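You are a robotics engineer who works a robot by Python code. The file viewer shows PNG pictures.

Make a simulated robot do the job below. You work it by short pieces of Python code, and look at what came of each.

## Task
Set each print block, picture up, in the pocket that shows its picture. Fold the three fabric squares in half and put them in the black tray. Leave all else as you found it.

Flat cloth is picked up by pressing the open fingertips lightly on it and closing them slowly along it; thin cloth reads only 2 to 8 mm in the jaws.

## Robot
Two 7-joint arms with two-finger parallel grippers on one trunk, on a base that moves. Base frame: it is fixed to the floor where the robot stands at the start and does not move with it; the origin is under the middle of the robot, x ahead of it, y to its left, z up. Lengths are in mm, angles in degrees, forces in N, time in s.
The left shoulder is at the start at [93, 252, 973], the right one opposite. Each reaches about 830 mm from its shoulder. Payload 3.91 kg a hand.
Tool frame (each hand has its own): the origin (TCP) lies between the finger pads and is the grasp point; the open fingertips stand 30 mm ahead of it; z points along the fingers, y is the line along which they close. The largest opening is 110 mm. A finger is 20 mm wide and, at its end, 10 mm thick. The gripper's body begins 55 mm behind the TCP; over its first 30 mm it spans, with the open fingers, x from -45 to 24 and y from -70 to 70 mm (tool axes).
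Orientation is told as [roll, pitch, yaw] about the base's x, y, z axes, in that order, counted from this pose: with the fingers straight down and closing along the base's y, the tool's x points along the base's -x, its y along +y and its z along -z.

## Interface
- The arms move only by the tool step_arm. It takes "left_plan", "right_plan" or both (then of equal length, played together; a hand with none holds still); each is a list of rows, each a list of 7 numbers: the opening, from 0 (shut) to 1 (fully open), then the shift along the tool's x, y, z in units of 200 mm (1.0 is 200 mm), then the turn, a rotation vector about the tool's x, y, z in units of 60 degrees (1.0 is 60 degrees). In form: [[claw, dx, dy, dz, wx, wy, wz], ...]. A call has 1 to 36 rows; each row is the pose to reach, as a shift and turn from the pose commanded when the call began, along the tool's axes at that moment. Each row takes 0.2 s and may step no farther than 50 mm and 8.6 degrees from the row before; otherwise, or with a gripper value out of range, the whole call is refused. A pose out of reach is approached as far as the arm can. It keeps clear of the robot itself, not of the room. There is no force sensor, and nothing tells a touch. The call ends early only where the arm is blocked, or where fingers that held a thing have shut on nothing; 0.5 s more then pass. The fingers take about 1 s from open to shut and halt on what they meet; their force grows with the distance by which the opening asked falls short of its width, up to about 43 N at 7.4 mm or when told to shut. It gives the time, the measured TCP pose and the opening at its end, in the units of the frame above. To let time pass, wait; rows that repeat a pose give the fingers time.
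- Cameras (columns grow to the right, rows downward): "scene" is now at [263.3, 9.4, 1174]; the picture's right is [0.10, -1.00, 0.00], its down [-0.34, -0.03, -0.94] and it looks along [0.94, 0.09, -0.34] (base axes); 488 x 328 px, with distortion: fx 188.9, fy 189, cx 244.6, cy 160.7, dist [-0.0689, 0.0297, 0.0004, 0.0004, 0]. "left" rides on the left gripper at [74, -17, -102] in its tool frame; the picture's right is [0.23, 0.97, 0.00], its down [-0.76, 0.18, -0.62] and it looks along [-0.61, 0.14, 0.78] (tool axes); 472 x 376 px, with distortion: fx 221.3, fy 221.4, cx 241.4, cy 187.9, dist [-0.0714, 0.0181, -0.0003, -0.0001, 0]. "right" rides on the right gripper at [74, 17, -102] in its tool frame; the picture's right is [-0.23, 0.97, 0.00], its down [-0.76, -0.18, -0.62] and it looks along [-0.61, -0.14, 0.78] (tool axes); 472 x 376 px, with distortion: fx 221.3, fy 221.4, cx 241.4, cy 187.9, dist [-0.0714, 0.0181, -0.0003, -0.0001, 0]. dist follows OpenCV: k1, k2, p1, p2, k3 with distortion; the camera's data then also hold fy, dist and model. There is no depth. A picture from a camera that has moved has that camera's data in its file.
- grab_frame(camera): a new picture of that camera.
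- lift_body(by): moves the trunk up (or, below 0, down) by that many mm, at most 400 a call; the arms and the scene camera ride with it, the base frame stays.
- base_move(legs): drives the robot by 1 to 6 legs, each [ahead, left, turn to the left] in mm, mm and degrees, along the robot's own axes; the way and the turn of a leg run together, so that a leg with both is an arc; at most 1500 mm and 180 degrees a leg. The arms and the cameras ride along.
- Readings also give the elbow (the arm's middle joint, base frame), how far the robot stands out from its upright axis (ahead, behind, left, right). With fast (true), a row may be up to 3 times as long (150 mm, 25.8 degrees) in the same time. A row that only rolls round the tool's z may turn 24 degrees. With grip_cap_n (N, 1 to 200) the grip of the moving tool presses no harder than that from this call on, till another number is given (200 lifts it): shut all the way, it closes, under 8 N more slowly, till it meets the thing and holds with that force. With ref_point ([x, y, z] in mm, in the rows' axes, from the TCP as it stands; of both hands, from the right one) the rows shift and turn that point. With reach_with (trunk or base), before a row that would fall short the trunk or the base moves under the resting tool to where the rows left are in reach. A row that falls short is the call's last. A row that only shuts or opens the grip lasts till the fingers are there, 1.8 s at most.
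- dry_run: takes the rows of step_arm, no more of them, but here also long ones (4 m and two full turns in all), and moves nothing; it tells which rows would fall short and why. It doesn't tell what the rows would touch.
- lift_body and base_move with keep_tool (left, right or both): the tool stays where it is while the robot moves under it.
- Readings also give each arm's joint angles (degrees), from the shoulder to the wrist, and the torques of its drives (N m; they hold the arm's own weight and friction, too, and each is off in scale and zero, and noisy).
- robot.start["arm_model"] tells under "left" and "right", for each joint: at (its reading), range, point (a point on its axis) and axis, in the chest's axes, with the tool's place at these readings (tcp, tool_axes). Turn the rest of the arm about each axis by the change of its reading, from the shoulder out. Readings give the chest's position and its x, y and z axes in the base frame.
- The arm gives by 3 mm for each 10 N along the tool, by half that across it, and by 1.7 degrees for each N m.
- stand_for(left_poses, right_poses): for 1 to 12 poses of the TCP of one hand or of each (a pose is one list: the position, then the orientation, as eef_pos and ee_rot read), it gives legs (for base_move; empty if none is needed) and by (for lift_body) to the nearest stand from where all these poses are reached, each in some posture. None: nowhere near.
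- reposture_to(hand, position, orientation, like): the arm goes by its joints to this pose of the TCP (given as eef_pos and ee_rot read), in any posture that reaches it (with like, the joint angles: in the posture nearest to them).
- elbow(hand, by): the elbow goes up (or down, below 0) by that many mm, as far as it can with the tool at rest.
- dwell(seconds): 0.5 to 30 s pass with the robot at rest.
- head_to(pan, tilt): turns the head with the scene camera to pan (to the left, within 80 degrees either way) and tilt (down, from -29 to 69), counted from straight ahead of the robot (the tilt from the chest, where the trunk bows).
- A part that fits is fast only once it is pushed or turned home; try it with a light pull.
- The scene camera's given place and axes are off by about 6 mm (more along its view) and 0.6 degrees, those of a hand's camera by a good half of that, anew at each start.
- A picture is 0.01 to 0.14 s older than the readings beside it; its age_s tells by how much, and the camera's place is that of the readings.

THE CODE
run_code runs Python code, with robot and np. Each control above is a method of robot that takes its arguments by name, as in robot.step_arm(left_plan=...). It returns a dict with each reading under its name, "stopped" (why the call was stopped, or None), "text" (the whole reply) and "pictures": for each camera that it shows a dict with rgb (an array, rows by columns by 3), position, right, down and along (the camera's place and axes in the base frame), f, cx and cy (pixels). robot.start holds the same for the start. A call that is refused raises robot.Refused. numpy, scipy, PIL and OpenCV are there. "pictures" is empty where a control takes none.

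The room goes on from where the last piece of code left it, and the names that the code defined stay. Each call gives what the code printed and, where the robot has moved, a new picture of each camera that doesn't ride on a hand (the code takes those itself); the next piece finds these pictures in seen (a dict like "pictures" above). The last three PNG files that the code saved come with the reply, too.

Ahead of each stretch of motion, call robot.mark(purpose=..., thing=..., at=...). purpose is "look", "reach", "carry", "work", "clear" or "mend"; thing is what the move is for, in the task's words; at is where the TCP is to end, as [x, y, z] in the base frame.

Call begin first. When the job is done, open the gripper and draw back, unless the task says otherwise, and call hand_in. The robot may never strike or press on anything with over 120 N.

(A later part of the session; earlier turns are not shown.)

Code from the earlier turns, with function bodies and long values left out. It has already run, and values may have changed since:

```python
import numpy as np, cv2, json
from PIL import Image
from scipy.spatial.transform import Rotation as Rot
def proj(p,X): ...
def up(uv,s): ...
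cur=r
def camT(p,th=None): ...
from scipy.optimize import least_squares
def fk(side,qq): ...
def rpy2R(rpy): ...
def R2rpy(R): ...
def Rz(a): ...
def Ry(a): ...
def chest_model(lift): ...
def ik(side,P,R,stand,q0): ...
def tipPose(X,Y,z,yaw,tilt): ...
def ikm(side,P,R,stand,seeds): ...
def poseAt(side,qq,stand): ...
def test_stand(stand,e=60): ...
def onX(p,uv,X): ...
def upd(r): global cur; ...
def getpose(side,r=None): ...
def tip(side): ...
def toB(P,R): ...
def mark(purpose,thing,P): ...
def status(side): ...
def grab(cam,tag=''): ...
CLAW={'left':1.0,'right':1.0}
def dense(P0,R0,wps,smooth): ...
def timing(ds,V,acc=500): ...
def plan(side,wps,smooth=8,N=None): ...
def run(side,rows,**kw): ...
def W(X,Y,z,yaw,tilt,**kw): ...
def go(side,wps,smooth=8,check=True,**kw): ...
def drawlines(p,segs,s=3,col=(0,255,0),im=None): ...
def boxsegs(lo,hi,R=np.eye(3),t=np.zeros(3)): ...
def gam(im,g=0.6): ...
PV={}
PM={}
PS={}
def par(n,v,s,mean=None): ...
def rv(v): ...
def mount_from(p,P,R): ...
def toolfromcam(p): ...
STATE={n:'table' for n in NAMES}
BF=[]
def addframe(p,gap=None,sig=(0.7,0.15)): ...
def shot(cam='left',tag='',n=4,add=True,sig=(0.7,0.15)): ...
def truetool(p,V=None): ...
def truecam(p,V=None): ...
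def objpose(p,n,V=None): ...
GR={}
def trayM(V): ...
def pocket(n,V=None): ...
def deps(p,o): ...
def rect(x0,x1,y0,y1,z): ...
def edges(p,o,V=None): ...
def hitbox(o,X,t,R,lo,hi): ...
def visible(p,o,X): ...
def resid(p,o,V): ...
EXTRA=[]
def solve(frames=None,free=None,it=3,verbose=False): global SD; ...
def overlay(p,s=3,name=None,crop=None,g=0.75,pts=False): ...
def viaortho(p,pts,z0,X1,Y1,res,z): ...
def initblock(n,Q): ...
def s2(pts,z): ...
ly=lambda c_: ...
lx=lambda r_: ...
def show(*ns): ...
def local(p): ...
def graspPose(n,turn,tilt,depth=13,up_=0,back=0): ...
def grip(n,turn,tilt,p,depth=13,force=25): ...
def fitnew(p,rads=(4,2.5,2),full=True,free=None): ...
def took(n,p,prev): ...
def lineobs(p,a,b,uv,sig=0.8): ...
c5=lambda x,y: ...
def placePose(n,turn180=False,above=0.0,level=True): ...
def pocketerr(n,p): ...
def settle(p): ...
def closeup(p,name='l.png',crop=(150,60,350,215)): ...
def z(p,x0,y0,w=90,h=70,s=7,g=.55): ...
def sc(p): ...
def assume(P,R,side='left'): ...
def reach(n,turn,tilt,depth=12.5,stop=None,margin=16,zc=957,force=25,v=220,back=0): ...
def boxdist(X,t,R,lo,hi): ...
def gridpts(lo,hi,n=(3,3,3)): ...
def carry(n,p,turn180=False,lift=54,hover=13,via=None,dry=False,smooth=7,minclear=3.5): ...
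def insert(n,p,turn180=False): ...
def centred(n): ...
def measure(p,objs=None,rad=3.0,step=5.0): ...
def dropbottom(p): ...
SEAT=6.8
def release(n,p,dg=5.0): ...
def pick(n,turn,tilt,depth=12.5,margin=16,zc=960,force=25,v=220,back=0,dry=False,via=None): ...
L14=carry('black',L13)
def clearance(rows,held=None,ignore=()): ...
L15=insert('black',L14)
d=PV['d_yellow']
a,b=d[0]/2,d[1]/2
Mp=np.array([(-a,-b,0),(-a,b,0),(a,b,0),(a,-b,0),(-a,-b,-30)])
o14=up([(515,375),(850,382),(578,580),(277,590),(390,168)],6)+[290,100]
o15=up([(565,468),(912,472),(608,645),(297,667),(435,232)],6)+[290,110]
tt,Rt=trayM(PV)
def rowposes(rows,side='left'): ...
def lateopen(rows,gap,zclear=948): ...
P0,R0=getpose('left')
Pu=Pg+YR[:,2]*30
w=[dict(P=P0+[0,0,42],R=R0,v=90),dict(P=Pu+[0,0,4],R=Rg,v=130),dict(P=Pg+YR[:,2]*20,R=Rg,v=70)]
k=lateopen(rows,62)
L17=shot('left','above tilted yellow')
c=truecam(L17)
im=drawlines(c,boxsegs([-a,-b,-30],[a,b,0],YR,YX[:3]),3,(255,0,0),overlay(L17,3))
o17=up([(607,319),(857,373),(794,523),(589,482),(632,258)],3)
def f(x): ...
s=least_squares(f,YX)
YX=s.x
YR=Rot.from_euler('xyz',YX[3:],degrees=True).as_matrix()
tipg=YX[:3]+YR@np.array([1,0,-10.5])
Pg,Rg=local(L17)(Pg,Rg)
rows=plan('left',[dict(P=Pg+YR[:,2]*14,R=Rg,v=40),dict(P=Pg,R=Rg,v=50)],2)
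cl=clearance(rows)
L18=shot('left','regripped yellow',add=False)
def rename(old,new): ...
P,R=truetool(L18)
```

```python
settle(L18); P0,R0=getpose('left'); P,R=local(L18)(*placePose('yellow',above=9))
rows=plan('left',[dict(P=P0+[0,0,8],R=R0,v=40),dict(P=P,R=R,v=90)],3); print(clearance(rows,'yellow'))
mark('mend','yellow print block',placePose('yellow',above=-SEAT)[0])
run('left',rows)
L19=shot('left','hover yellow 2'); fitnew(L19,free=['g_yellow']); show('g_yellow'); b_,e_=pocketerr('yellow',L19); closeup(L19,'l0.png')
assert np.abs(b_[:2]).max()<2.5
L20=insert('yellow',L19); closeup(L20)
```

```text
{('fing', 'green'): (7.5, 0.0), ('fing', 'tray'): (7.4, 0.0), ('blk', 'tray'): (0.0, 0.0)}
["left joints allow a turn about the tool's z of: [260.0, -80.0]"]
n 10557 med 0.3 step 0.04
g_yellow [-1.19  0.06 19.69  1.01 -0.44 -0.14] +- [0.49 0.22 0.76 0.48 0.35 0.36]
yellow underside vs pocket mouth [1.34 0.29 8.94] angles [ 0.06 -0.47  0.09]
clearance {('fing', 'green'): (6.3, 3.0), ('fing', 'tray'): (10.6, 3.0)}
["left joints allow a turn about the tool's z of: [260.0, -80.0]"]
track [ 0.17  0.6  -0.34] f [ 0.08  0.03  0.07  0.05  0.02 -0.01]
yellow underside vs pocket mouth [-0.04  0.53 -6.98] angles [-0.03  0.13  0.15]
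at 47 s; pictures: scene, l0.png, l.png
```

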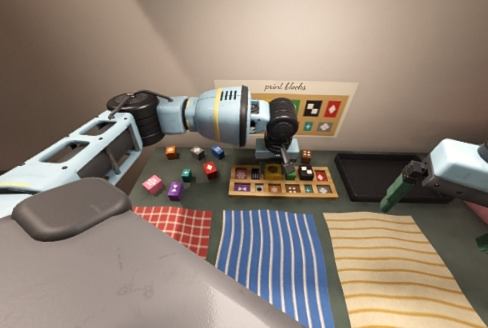

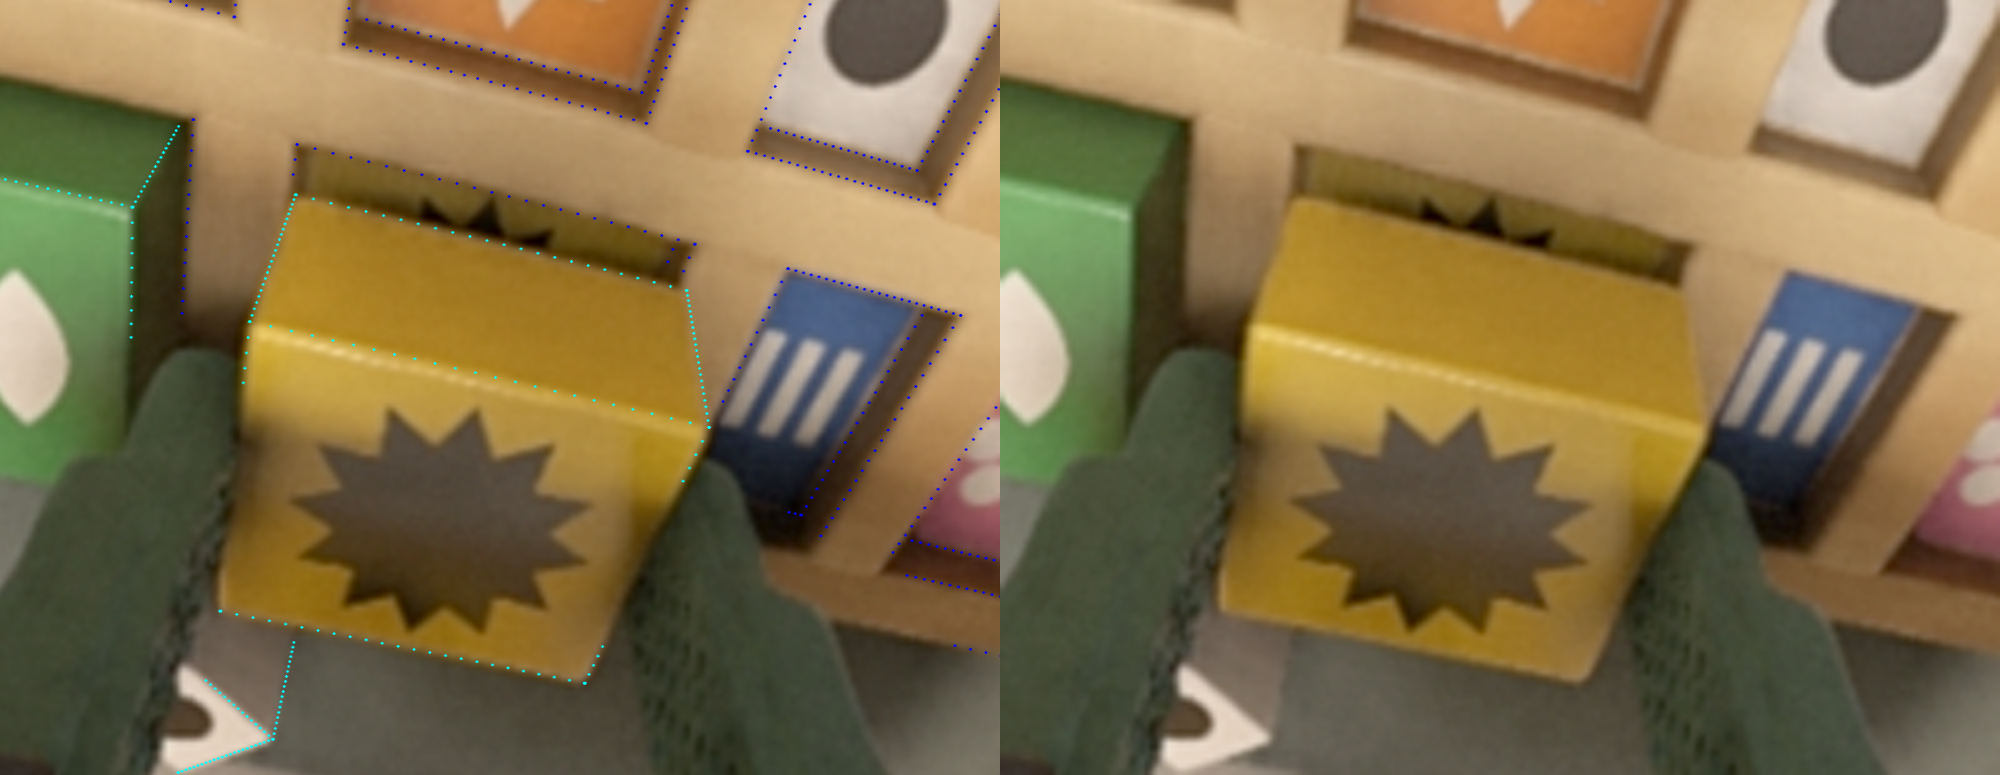

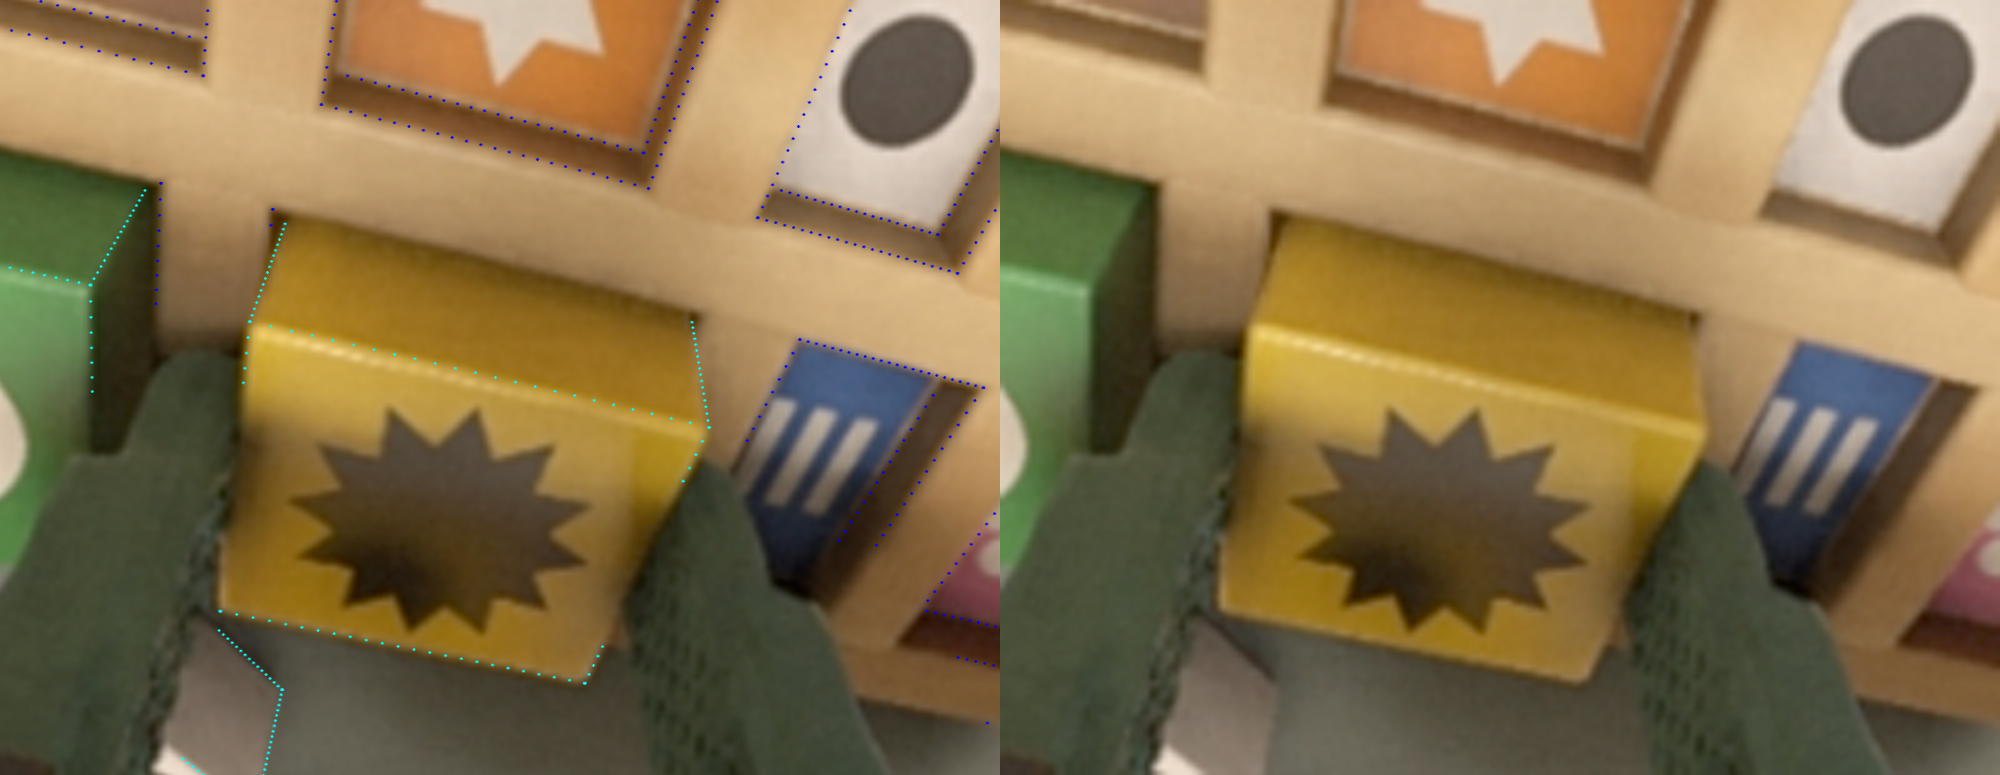

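```python
def pick(n,turn,tilt,depth=12.5,margin=16,zc=970,force=25,v=220,back=0,dry=False,via=None,minclear=3.5):
    P0,R0=getpose('left'); P,R=graspPose(n,turn,tilt,depth,back=back)
    wd=PV['d_'+n][1] if turn%180==0 else PV['d_'+n][0]
    w=[dict(P=P0+[0,0,14],R=R0,v=50),dict(P=[P0[0],P0[1],zc+30*(-R0[2,2])],R=R0,v=110)]+(via or [])+[dict(P=[P[0],P[1],zc+30*(-R[2,2])],R=R,v=v),dict(P=P,R=R,v=80)]
    rows=plan('left',w,6); k=lateopen(rows,wd+margin,946)
    cl=clearance(rows); print(len(rows),'rows; open at',k,'clearance',cl)
    rows.append([0.0]+rows[-1][1:])
    d=robot.dry_run(left_plan=rows); assert d['text'].startswith('every row'),d['text']
    if dry: return
    assert all(v_[0]>=minclear or v_[1]<1.5 for v_ in cl.values()) and k<len(rows)-5
    mark('reach',n+' print block',P)
    run('left',rows,grip_cap_n=force); status('left'); print('track',getpose('left')[0]-P)
    prev=BF[-1]; q_=shot('left','gripped '+n,add=False); prev2=dict(prev); prev2['id']='zero'; par('zero',np.zeros(6),1)
    took(n,q_,prev2); centred(n)
    assert abs(cur['left_finger_gap']-wd)<3
    return q_
L21=release('yellow',L20)
L22=pick('red',0,18); closeup(L22,'l0.png')
L23=carry('red',L22); overlay(L23,3,'l.png');
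```

```text
["left joints allow a turn about the tool's z of: [260.0, -80.0]"]
released 56.1 tool moved [-0.13 -1.16  0.02]
yellow underside vs pocket mouth [-0.36  0.27 -6.83] angles [ 0.    0.   -0.19]
12 rows; open at 3 clearance {('fing', 'yellow'): (0.9, 0.0), ('fing', 'red'): (8.0, 12.0), ('fing', 'green'): (3.1, 0.0), ('fing', 'tray'): (10.3, 0.0)}
["left joints allow a turn about the tool's z of: [290.0, -60.0]"]
left t 51.0 tip [838.9 -38.2 923.1] rpy [ -0.2 -18.1  28.5] gap 30.9 q [100.6, 62.2, -89.9, 118.2, 65.3, -91.6, 113.0] elbow [ 717.  231. 1165.] chest [320.2, -84.2, 1202.4]
track [-0.87  0.56 -0.21]
n 12145 med 0.3 step 0.18
in hand: tool-frame top middle [-2.91 -0.26 17.38  0.12 -0.31 -0.17]  fingertip depth 12.9
14 rows; clearance {('fing', 'black'): (8.0, 14.0), ('blk', 'tray'): (10.8, 14.0)}
["left joints allow a turn about the tool's z of: [260.0, -90.0]"]
left t 54.3 tip [ 836.7 -400.   948.8] rpy [ -0.3 -17.4   1.2] gap 30.9 q [106.1, 3.9, -89.5, 62.6, 68.7, -87.3, 88.0] elbow [ 721.  -96. 1170.] chest [320.5, -84.4, 1201.3]
n 12596 med 0.3 step 0.08
f23 [ 0.68  0.02  0.39 -0.   -0.18  0.03] +- [0.28 0.29 0.21 0.08 0.09 0.05]
g_red [-2.88 -0.08 17.38  0.12 -0.2  -0.06] +- [0.46 0.23 0.72 0.33 0.27 0.49]
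red underside vs pocket mouth [ 0.98 -0.84 13.43] angles [-0.03  0.25  0.29]
at 54 s; pictures: scene, l0.png, l.png
```

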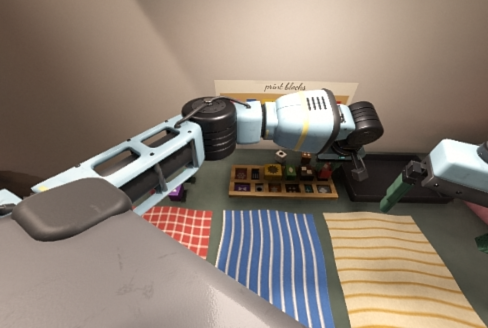

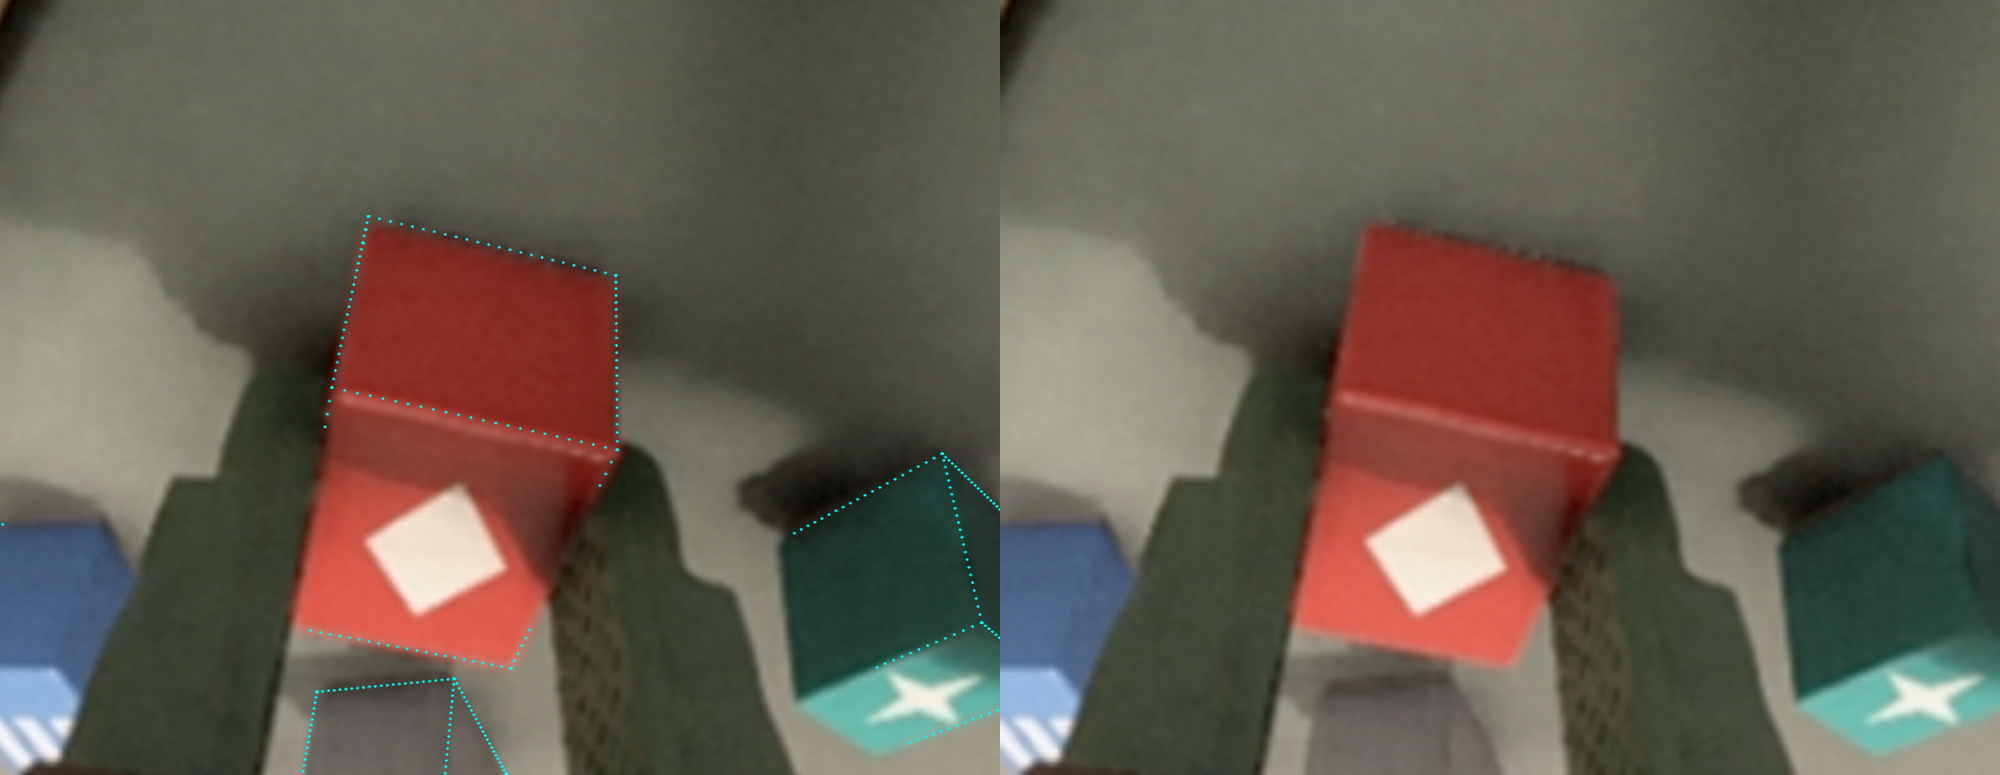

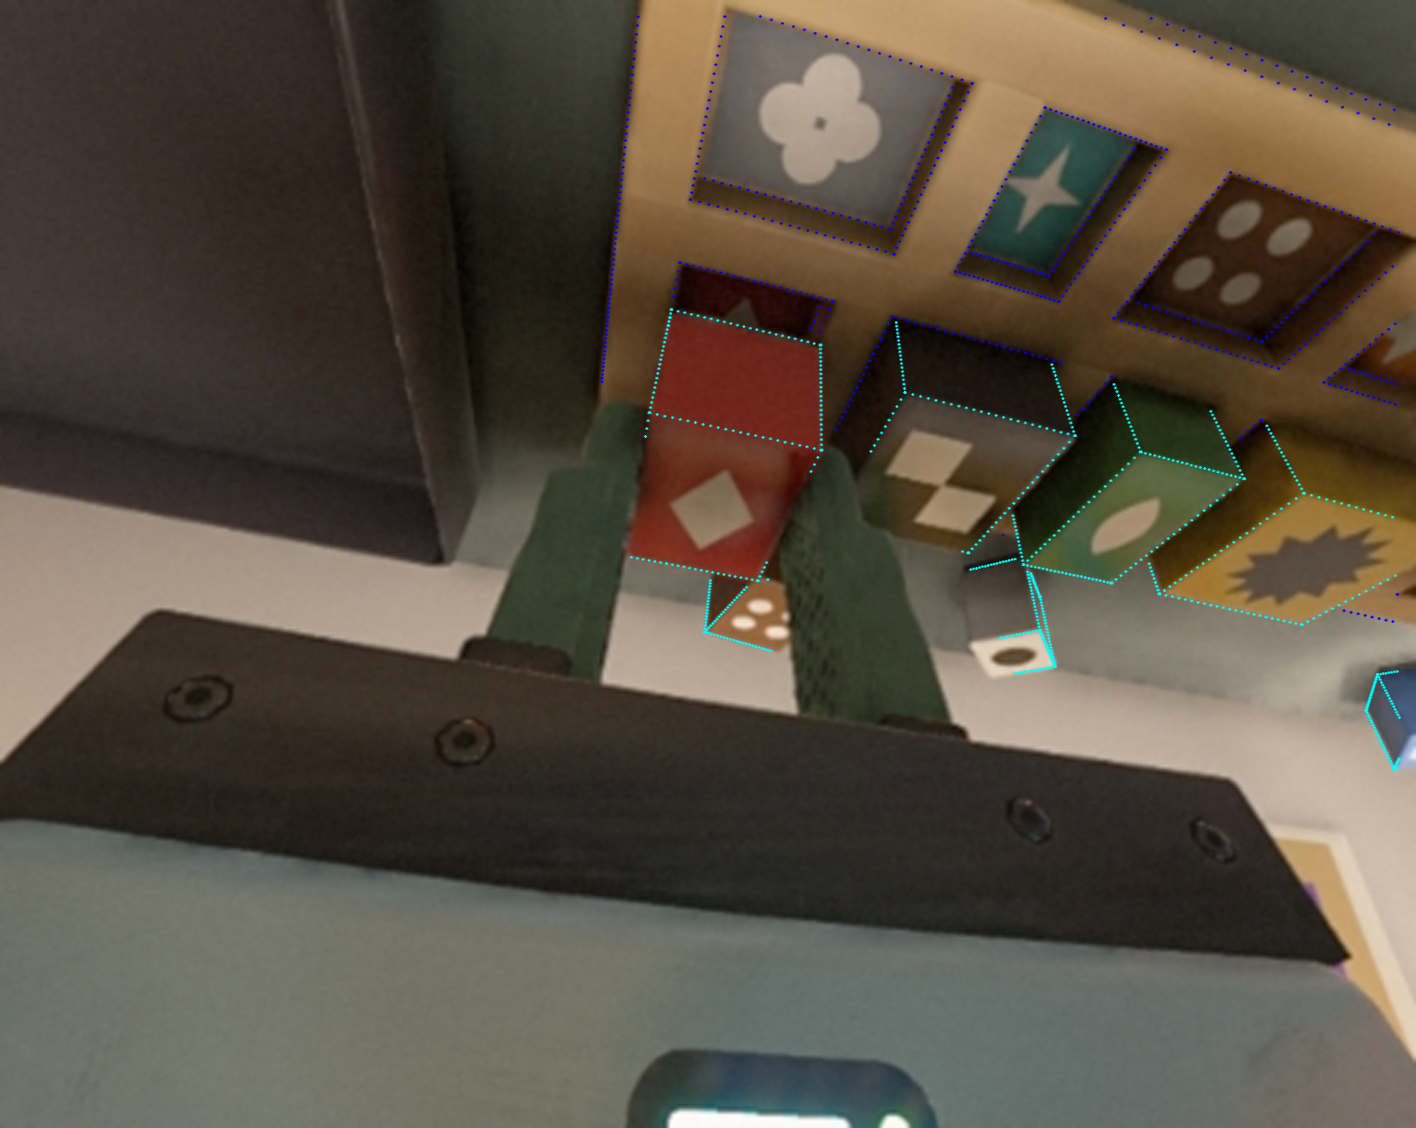

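```python
def seat(n,p,turn180=False,name='l0.png'):
    q_=insert(n,p,turn180); closeup(q_,name)
    assert q_['err'][0][2]<-5.5,'not seated'
    return release(n,q_)
L24=seat('red',L23)
print(PV['t_blue']); pick('blue',0,32,dry=True,back=2,margin=14)
```

```text
clearance {('fing', 'black'): (7.0, 4.0), ('fing', 'tray'): (7.0, 4.0)}
["left joints allow a turn about the tool's z of: [260.0, -110.0]"]
track [ 0.33  0.33 -0.03] f [ 0.54 -0.07  0.42 -0.02 -0.18  0.02]
red underside vs pocket mouth [ 0.39  0.23 -6.77] angles [ 0.02 -0.24 -0.18]
["left joints allow a turn about the tool's z of: [260.0, -110.0]"]
released 35.8 tool moved [-0.28 -0.05 -0.25]
red underside vs pocket mouth [-0.04  0.23 -6.71] angles [ 0.    0.   -0.44]
[927.4  -51.43  47.3 ]
15 rows; open at 3 clearance {('fing', 'red'): (2.0, 0.0), ('fing', 'blue'): (7.0, 15.0), ('fing', 'black'): (4.2, 0.8), ('fing', 'tray'): (6.7, 0.0), ('body', 'wall'): (6.2, 15.0)}
at 56 s; pictures: scene, l0.png
```

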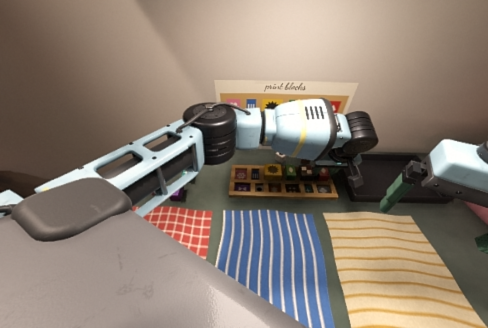

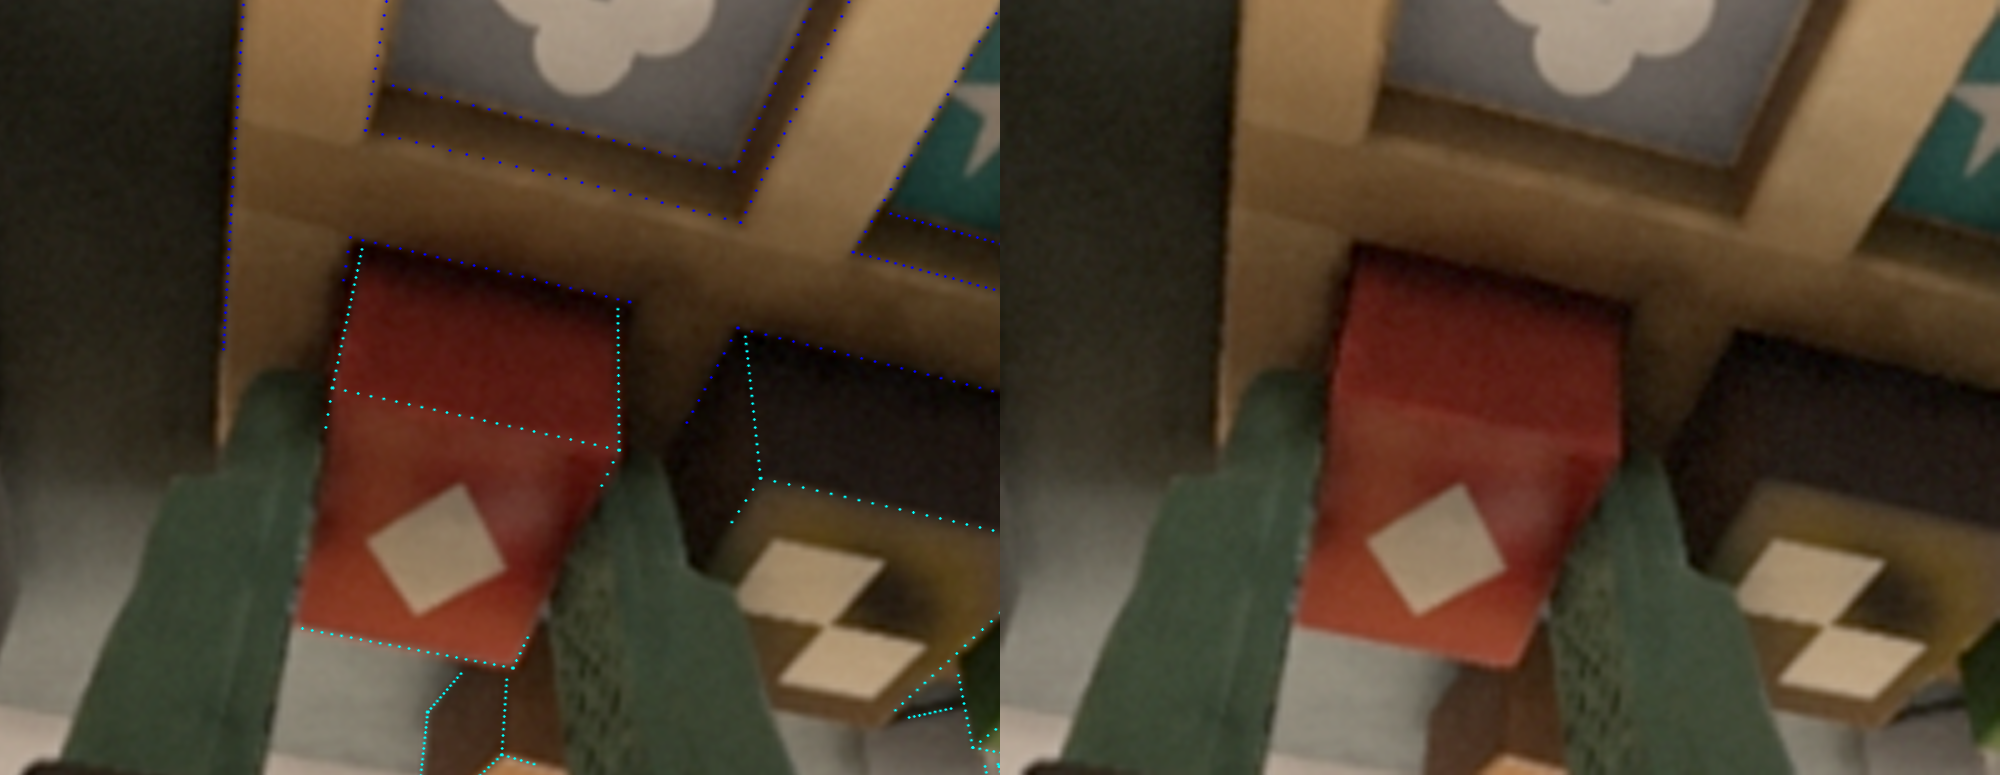

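```python
L25=pick('blue',0,36,depth=11,back=4,margin=14); closeup(L25,'l0.png')
L26=carry('blue',L25); overlay(L26,3,'l.png');
```

```text
15 rows; open at 3 clearance {('fing', 'red'): (2.0, 0.0), ('fing', 'blue'): (7.0, 15.0), ('fing', 'black'): (4.2, 0.8), ('fing', 'tray'): (6.7, 0.0), ('body', 'wall'): (11.7, 15.0)}
["left joints allow a turn about the tool's z of: [310.0, -50.0]"]
left t 60.5 tip [926.8 -50.6 923.4] rpy [  0.2 -35.7  47.3] gap 23.0 q [106.0, 46.1, -99.3, 96.7, 56.8, -99.7, 126.8] elbow [ 752.  143. 1169.] chest [320.9, -84.4, 1200.2]
track [-0.64  0.62 -0.82]
n 13547 med 0.31 step 0.28
in hand: tool-frame top middle [-6.6  -2.44 19.85  0.12  0.01 -4.43]  fingertip depth 12.1
11 rows; clearance {('fing', 'yellow'): (8.4, 11.0), ('body', 'wall'): (11.7, 0.0), ('blk', 'tray'): (10.2, 11.0)}
["left joints allow a turn about the tool's z of: [300.0, -80.0]"]
left t 63.1 tip [ 832.8 -186.3  948.6] rpy [  0.4 -36.    4.9] gap 23.0 q [108.5, 38.6, -100.4, 116.7, 50.4, -94.7, 112.9] elbow [ 760.  100. 1181.] chest [320.2, -84.3, 1202.0]
n 14093 med 0.31 step 0.2
f27 [-0.38 -0.1  -0.13 -0.02  0.12  0.02] +- [0.24 0.17 0.2  0.05 0.06 0.04]
g_blue [-6.9  -0.23 19.62  0.04  0.21 -0.37] +- [0.6  0.31 0.88 0.37 0.3  0.74]
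blue underside vs pocket mouth [-1.37  0.59 13.24] angles [0.23 0.04 4.15]
at 63 s; pictures: scene, l0.png, l.png
```

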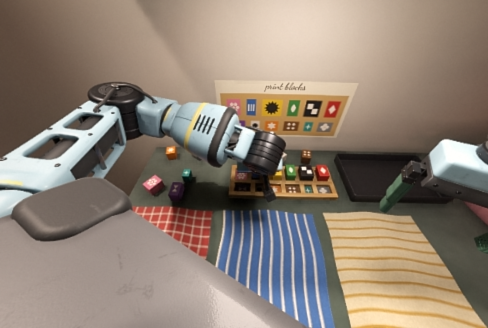

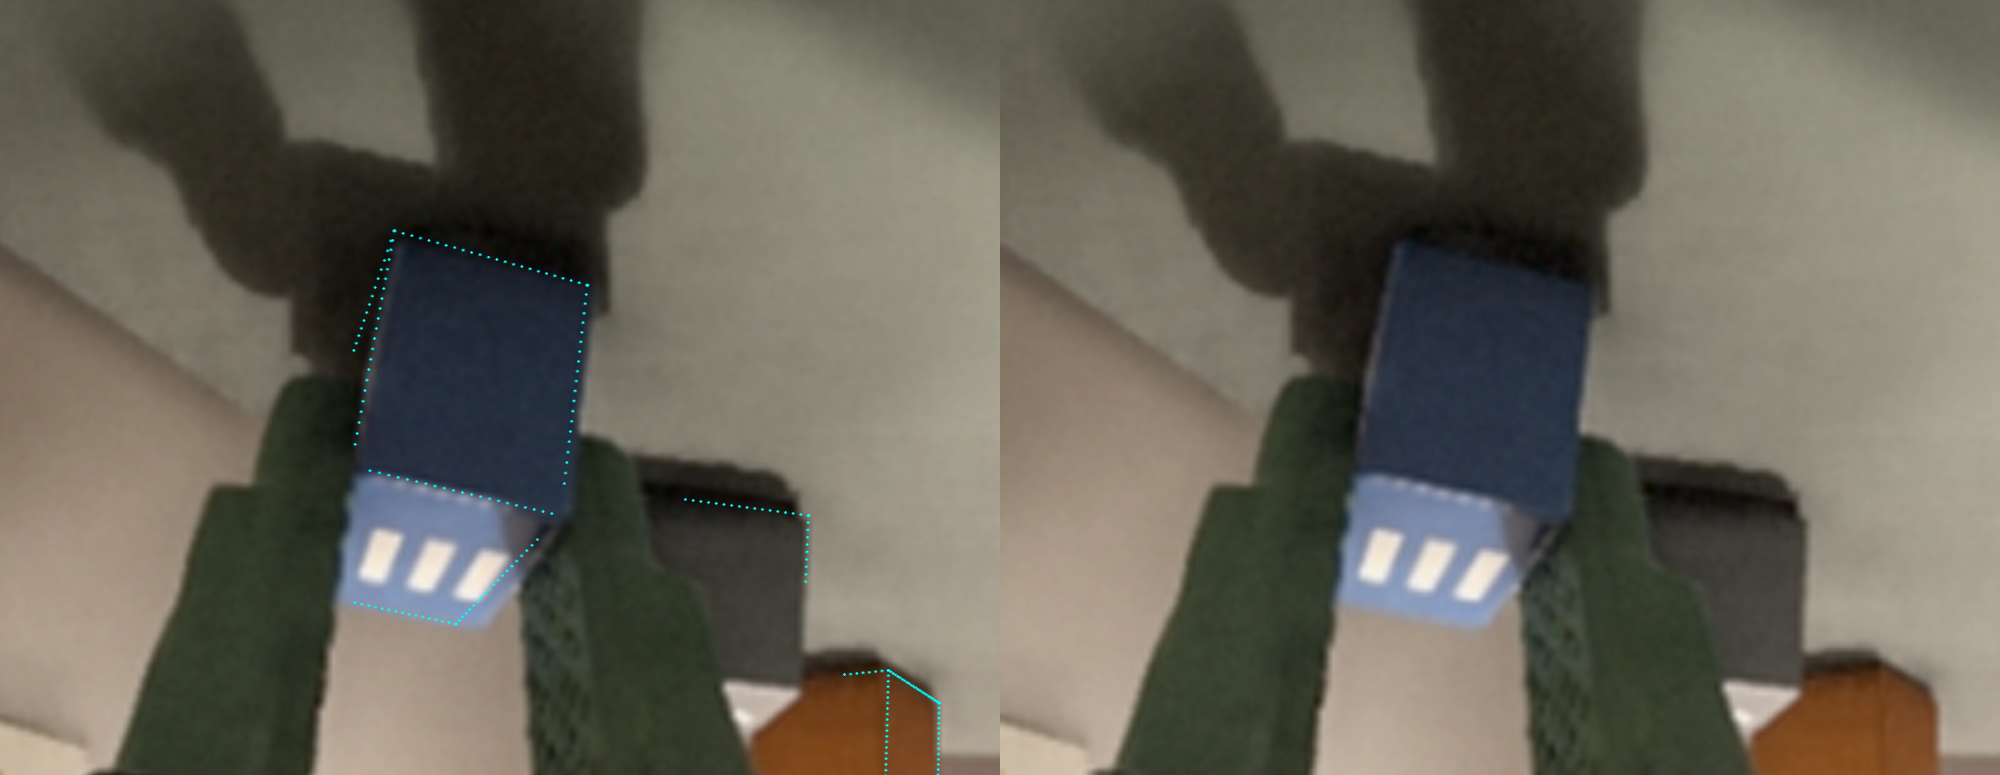

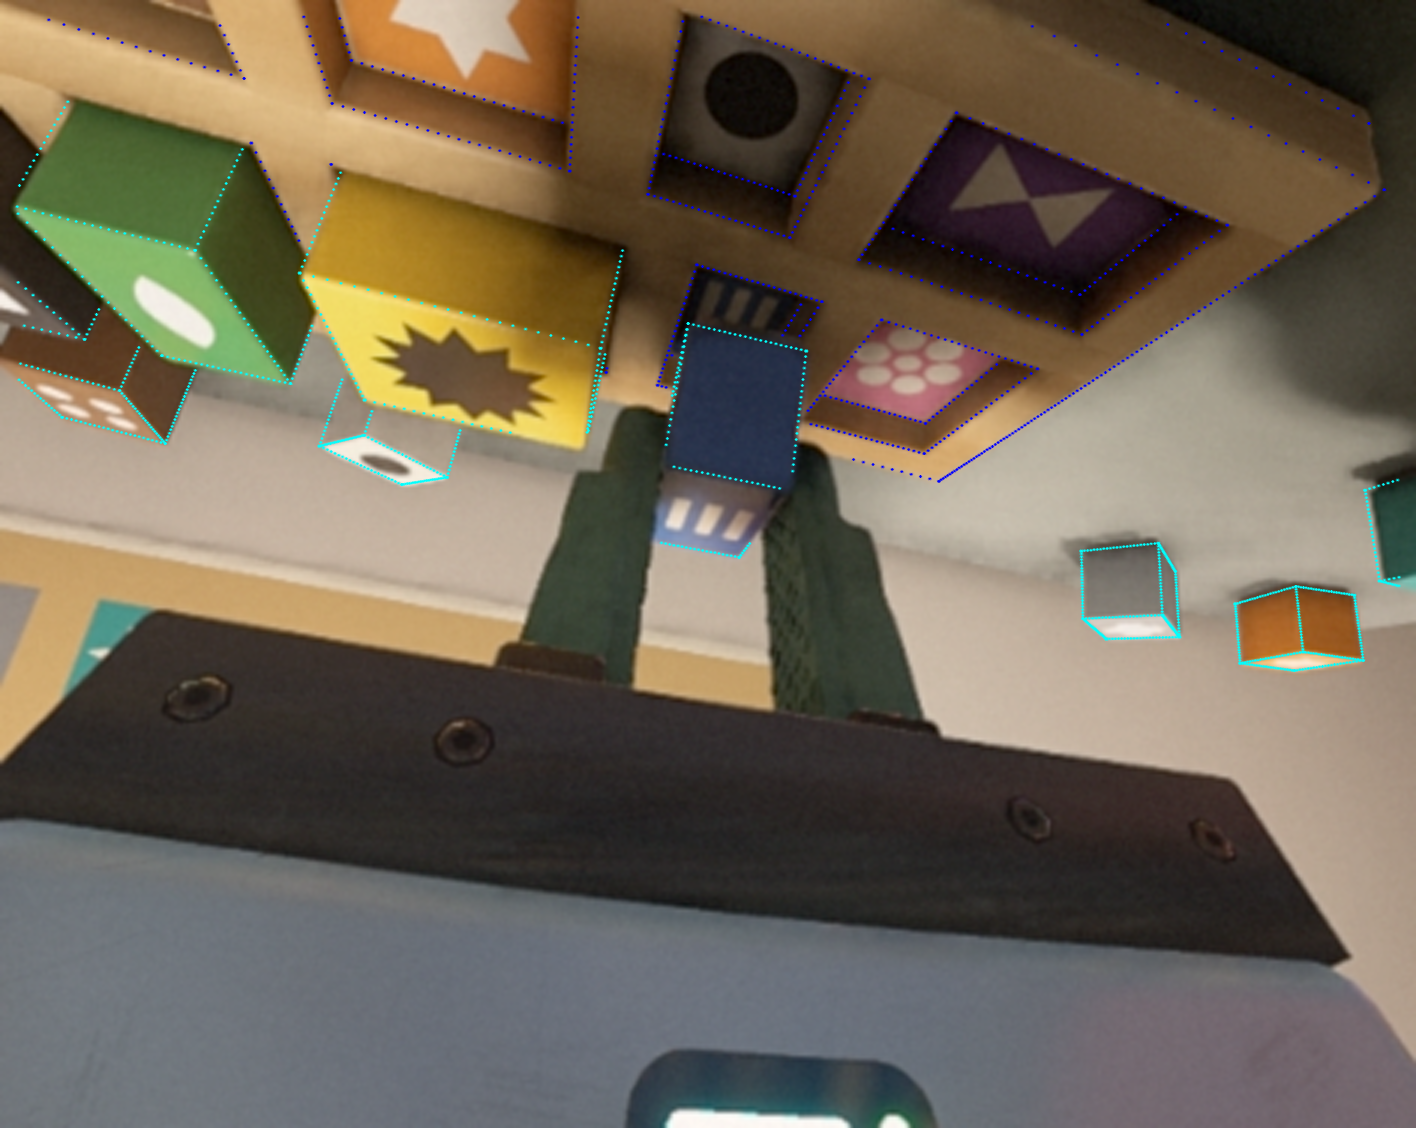

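```python
def holdprior(n,p):
    def f(V):
        t,Rb=objpose(p,n,V); P,R=truetool(p,V); Rt=R.T@Rb; j=np.argmax(np.abs(Rt[1,:2])); hd=np.cross(R[:,1],[0,0,1.])
        return np.array([Rt[1,1-j]*57.3/0.5,Rt[1,2]*57.3/0.5,(t[:2]-V['t_'+n][:2])@hd[:2]/0.5,V['g_'+n][1]/0.4])
    EXTRA.append(([p['id'],'g_'+n,'t_'+n],f))
holdprior('blue',L25)
for p_ in (L25,L26): measure(p_,rad=2)
solve(it=2,verbose=True); show('g_blue','t_blue','d_blue'); pocketerr('blue',L26); closeup(L25,'l0.png'); closeup(L26,'l.png')
def took(n,p,prev):
    t,Rb=objpose(prev,n); STATE[n]='hand'
    addframe(p,cur['left_finger_gap']); PV[p['id']][:]=PV[prev['id']]
    P,R=truetool(p); GR[n]=R.T@Rb; g0=R.T@(t-P); g0[1]=0
    par('g_'+n,np.r_[g0,0,0,0],[4,4,4,3,3,3])
    def f(V):
        t,Rb=objpose(p,n,V); return np.array([(t[2]-V['zt'][0]-V['h'][0]-V['d_'+n][2])/0.3,Rb[0,2]*57.3/0.4,Rb[1,2]*57.3/0.4])
    EXTRA.append(([p['id'],'g_'+n,'zt','h','d_'+n],f)); holdprior(n,p)
    fitnew(p,rads=(3,2.5,2),free=['g_'+n])
    print('in hand: expected',g0,'fit',PV['g_'+n],' fingertip depth',round(objpose(p,n)[0][2]-(truetool(p)[0]+30*truetool(p)[1][:,2])[2],1))
def centred(n): pass
```

```text
n 14089 med 0.31 step 0.11
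g_blue [-6.45 -0.14 19.2   0.05  0.1   0.12] +- [0.49 0.2  0.71 0.29 0.29 0.39]
t_blue [927.52 -51.5   47.33] +- [0.5  0.37 0.22]
d_blue [45.81 23.51 -0.25] +- [0.33 0.11 0.11]
blue underside vs pocket mouth [-1.89  0.62 13.31] angles [ 0.24 -0.08  4.65]
at 63 s; pictures: l0.png, l.png
```

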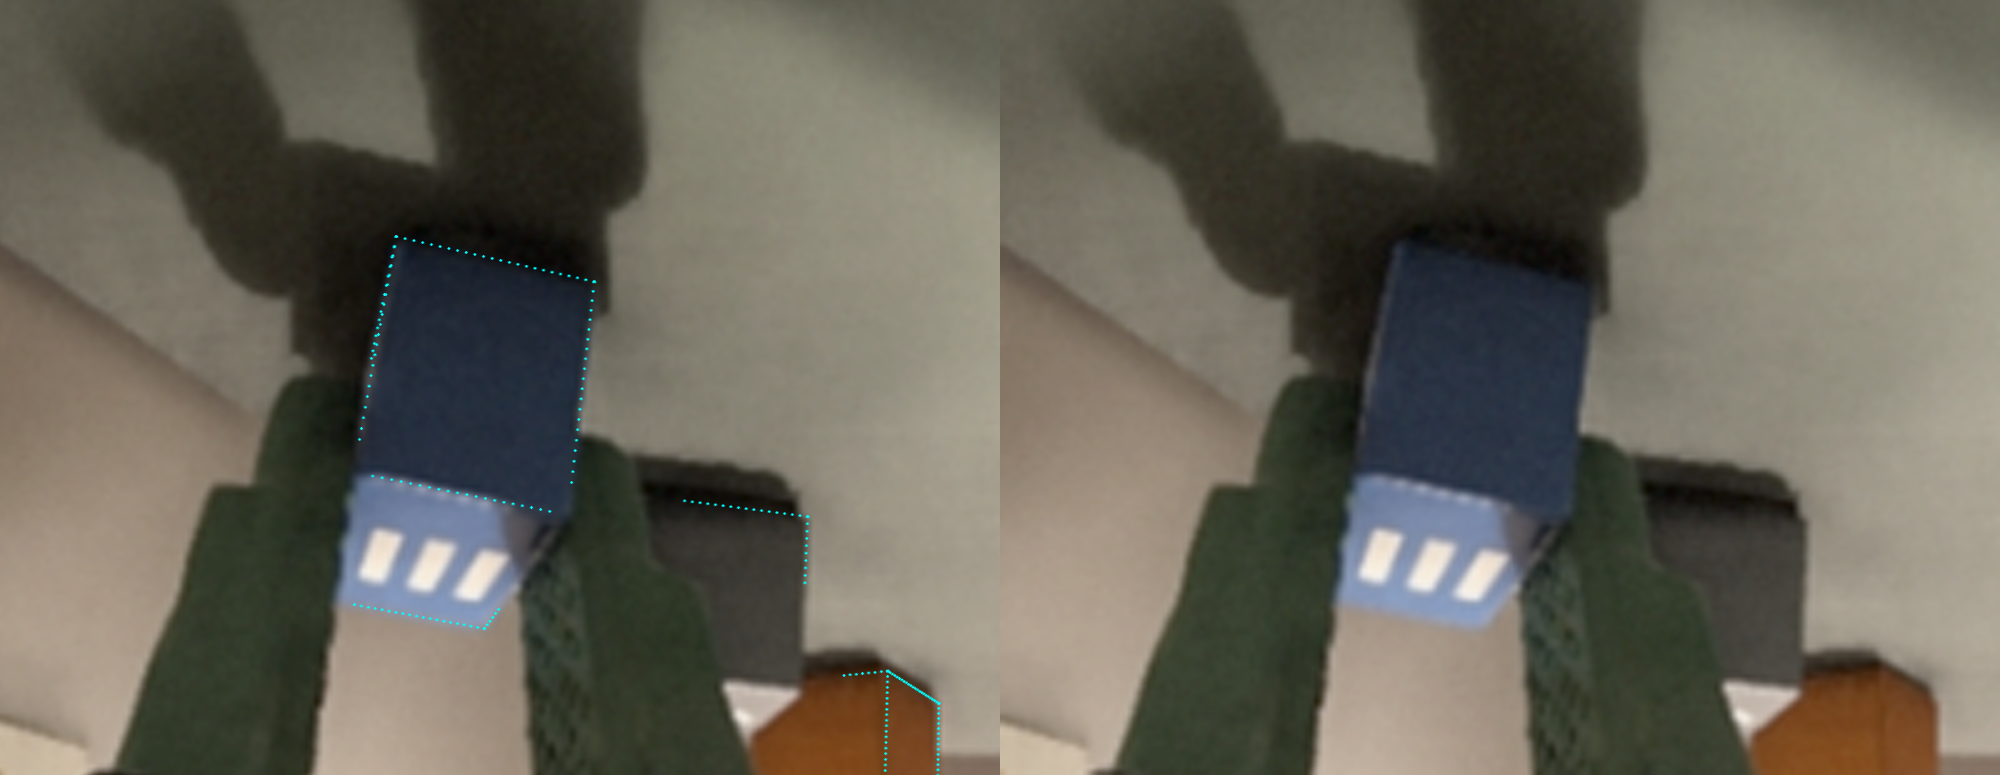

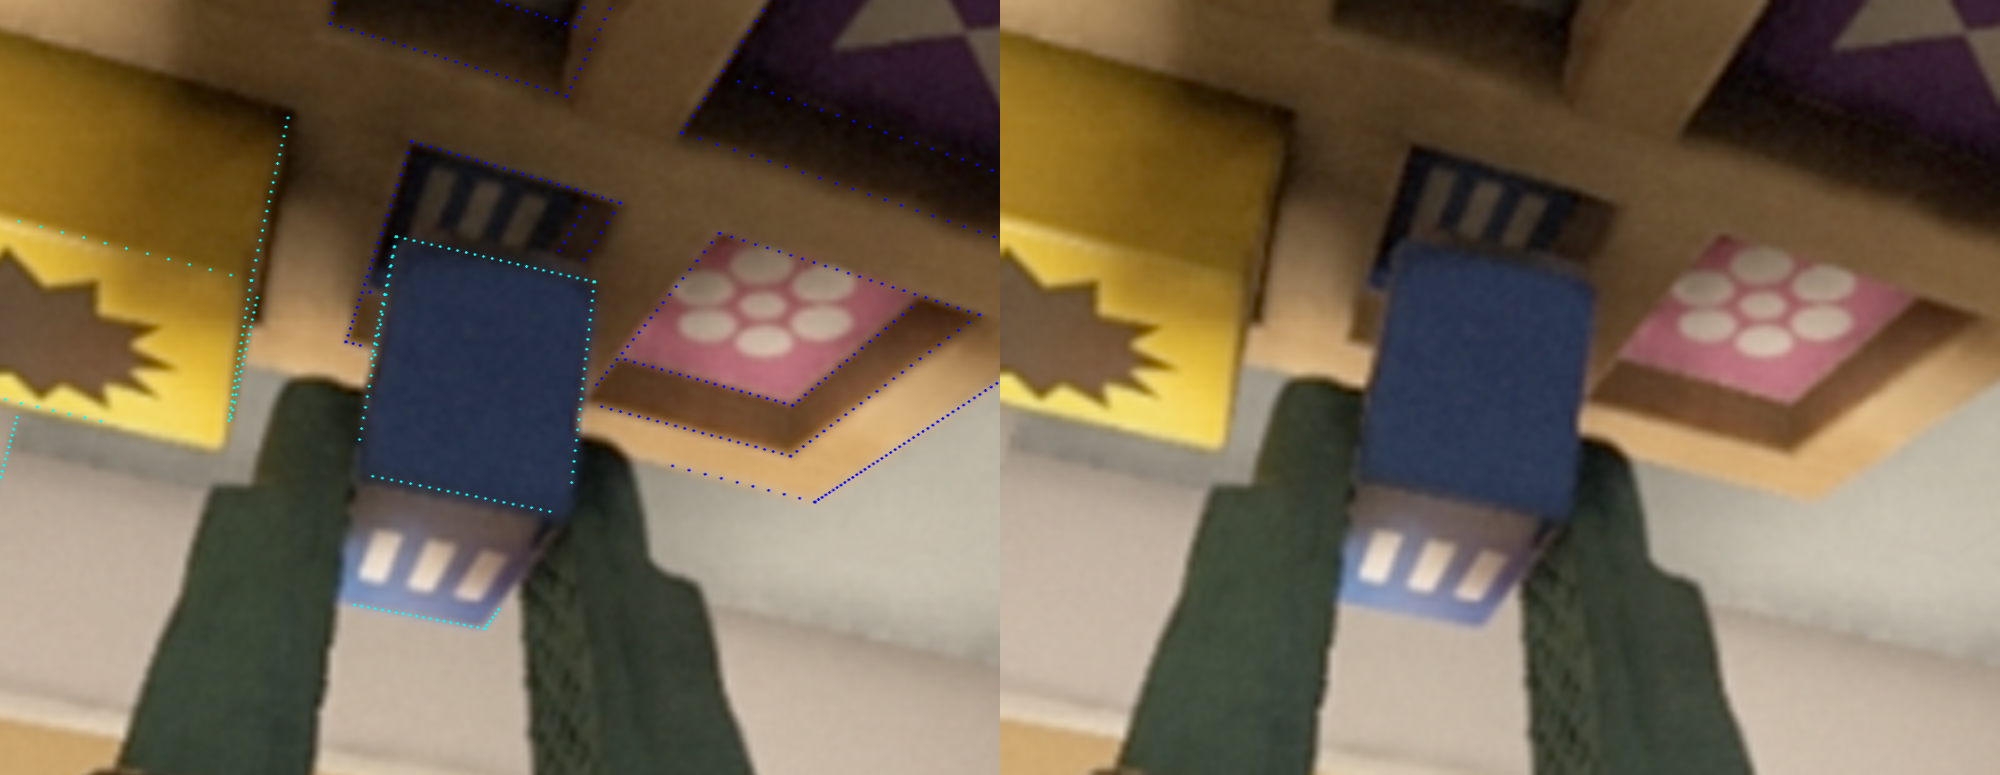

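```python
L27=seat('blue',L26)
L28=pick('pink',0,10); closeup(L28,'l1.png')
L29=carry('pink',L28); overlay(L29,3,'l.png');
```

```text
clearance {('fing', 'yellow'): (1.2, 6.0), ('fing', 'tray'): (4.7, 6.0)}
["left joints allow a turn about the tool's z of: [300.0, -150.0]"]
track [ 0.56 -0.02  0.53] f [-0.77  0.13 -0.09 -0.05  0.18 -0.04]
blue underside vs pocket mouth [ 0.19  0.05 -6.22] angles [-0.19 -0.05 -0.1 ]
["left joints allow a turn about the tool's z of: [300.0, -150.0]"]
released 27.9 tool moved [-0.09  0.18 -1.32]
blue underside vs pocket mouth [-0.18 -0.11 -5.53] angles [0.   0.   0.06]
15 rows; open at 4 clearance {('fing', 'yellow'): (0.4, 0.0), ('fing', 'pink'): (8.0, 15.0), ('fing', 'blue'): (1.7, 0.4), ('fing', 'tray'): (3.9, 0.0)}
["left joints allow a turn about the tool's z of: [190.0, -150.0]"]
left t 69.4 tip [771.1 125.2 922.4] rpy [ -0.3  -9.8 -33.1] gap 35.0 q [112.2, 102.7, -102.9, 129.7, 79.0, -72.7, 22.8] elbow [ 542.  379. 1186.] chest [320.4, -84.4, 1201.7]
track [ 0.11  0.3  -0.79]
n 15275 med 0.32 step 0.13
in hand: expected [-2.16  0.   17.11] fit [-1.99  0.13 17.14 -0.07  0.26 -0.06]  fingertip depth 13.0
12 rows; clearance {('fing', 'blue'): (7.7, 12.0), ('blk', 'tray'): (10.6, 12.0)}
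["left joints allow a turn about the tool's z of: [260.0, -80.0]"]
left t 72.2 tip [ 833.6 -141.5  949. ] rpy [ -0.1 -10.3   0.6] gap 35.0 q [112.8, 49.5, -98.2, 109.0, 79.1, -83.0, 88.7] elbow [ 748.  161. 1201.] chest [320.5, -84.4, 1201.7]
n 15770 med 0.33 step 0.17
f31 [ 0.26  0.36 -0.36  0.12 -0.03  0.04] +- [0.17 0.17 0.16 0.05 0.07 0.04]
g_pink [-1.13  0.09 17.19 -0.14 -0.4  -0.23] +- [0.4  0.2  0.66 0.27 0.31 0.37]
pink underside vs pocket mouth [ 0.85 -0.02 12.38] angles [ 0.12 -0.87 -0.32]
at 72 s; pictures: scene, l0.png, l1.png, l.png
```

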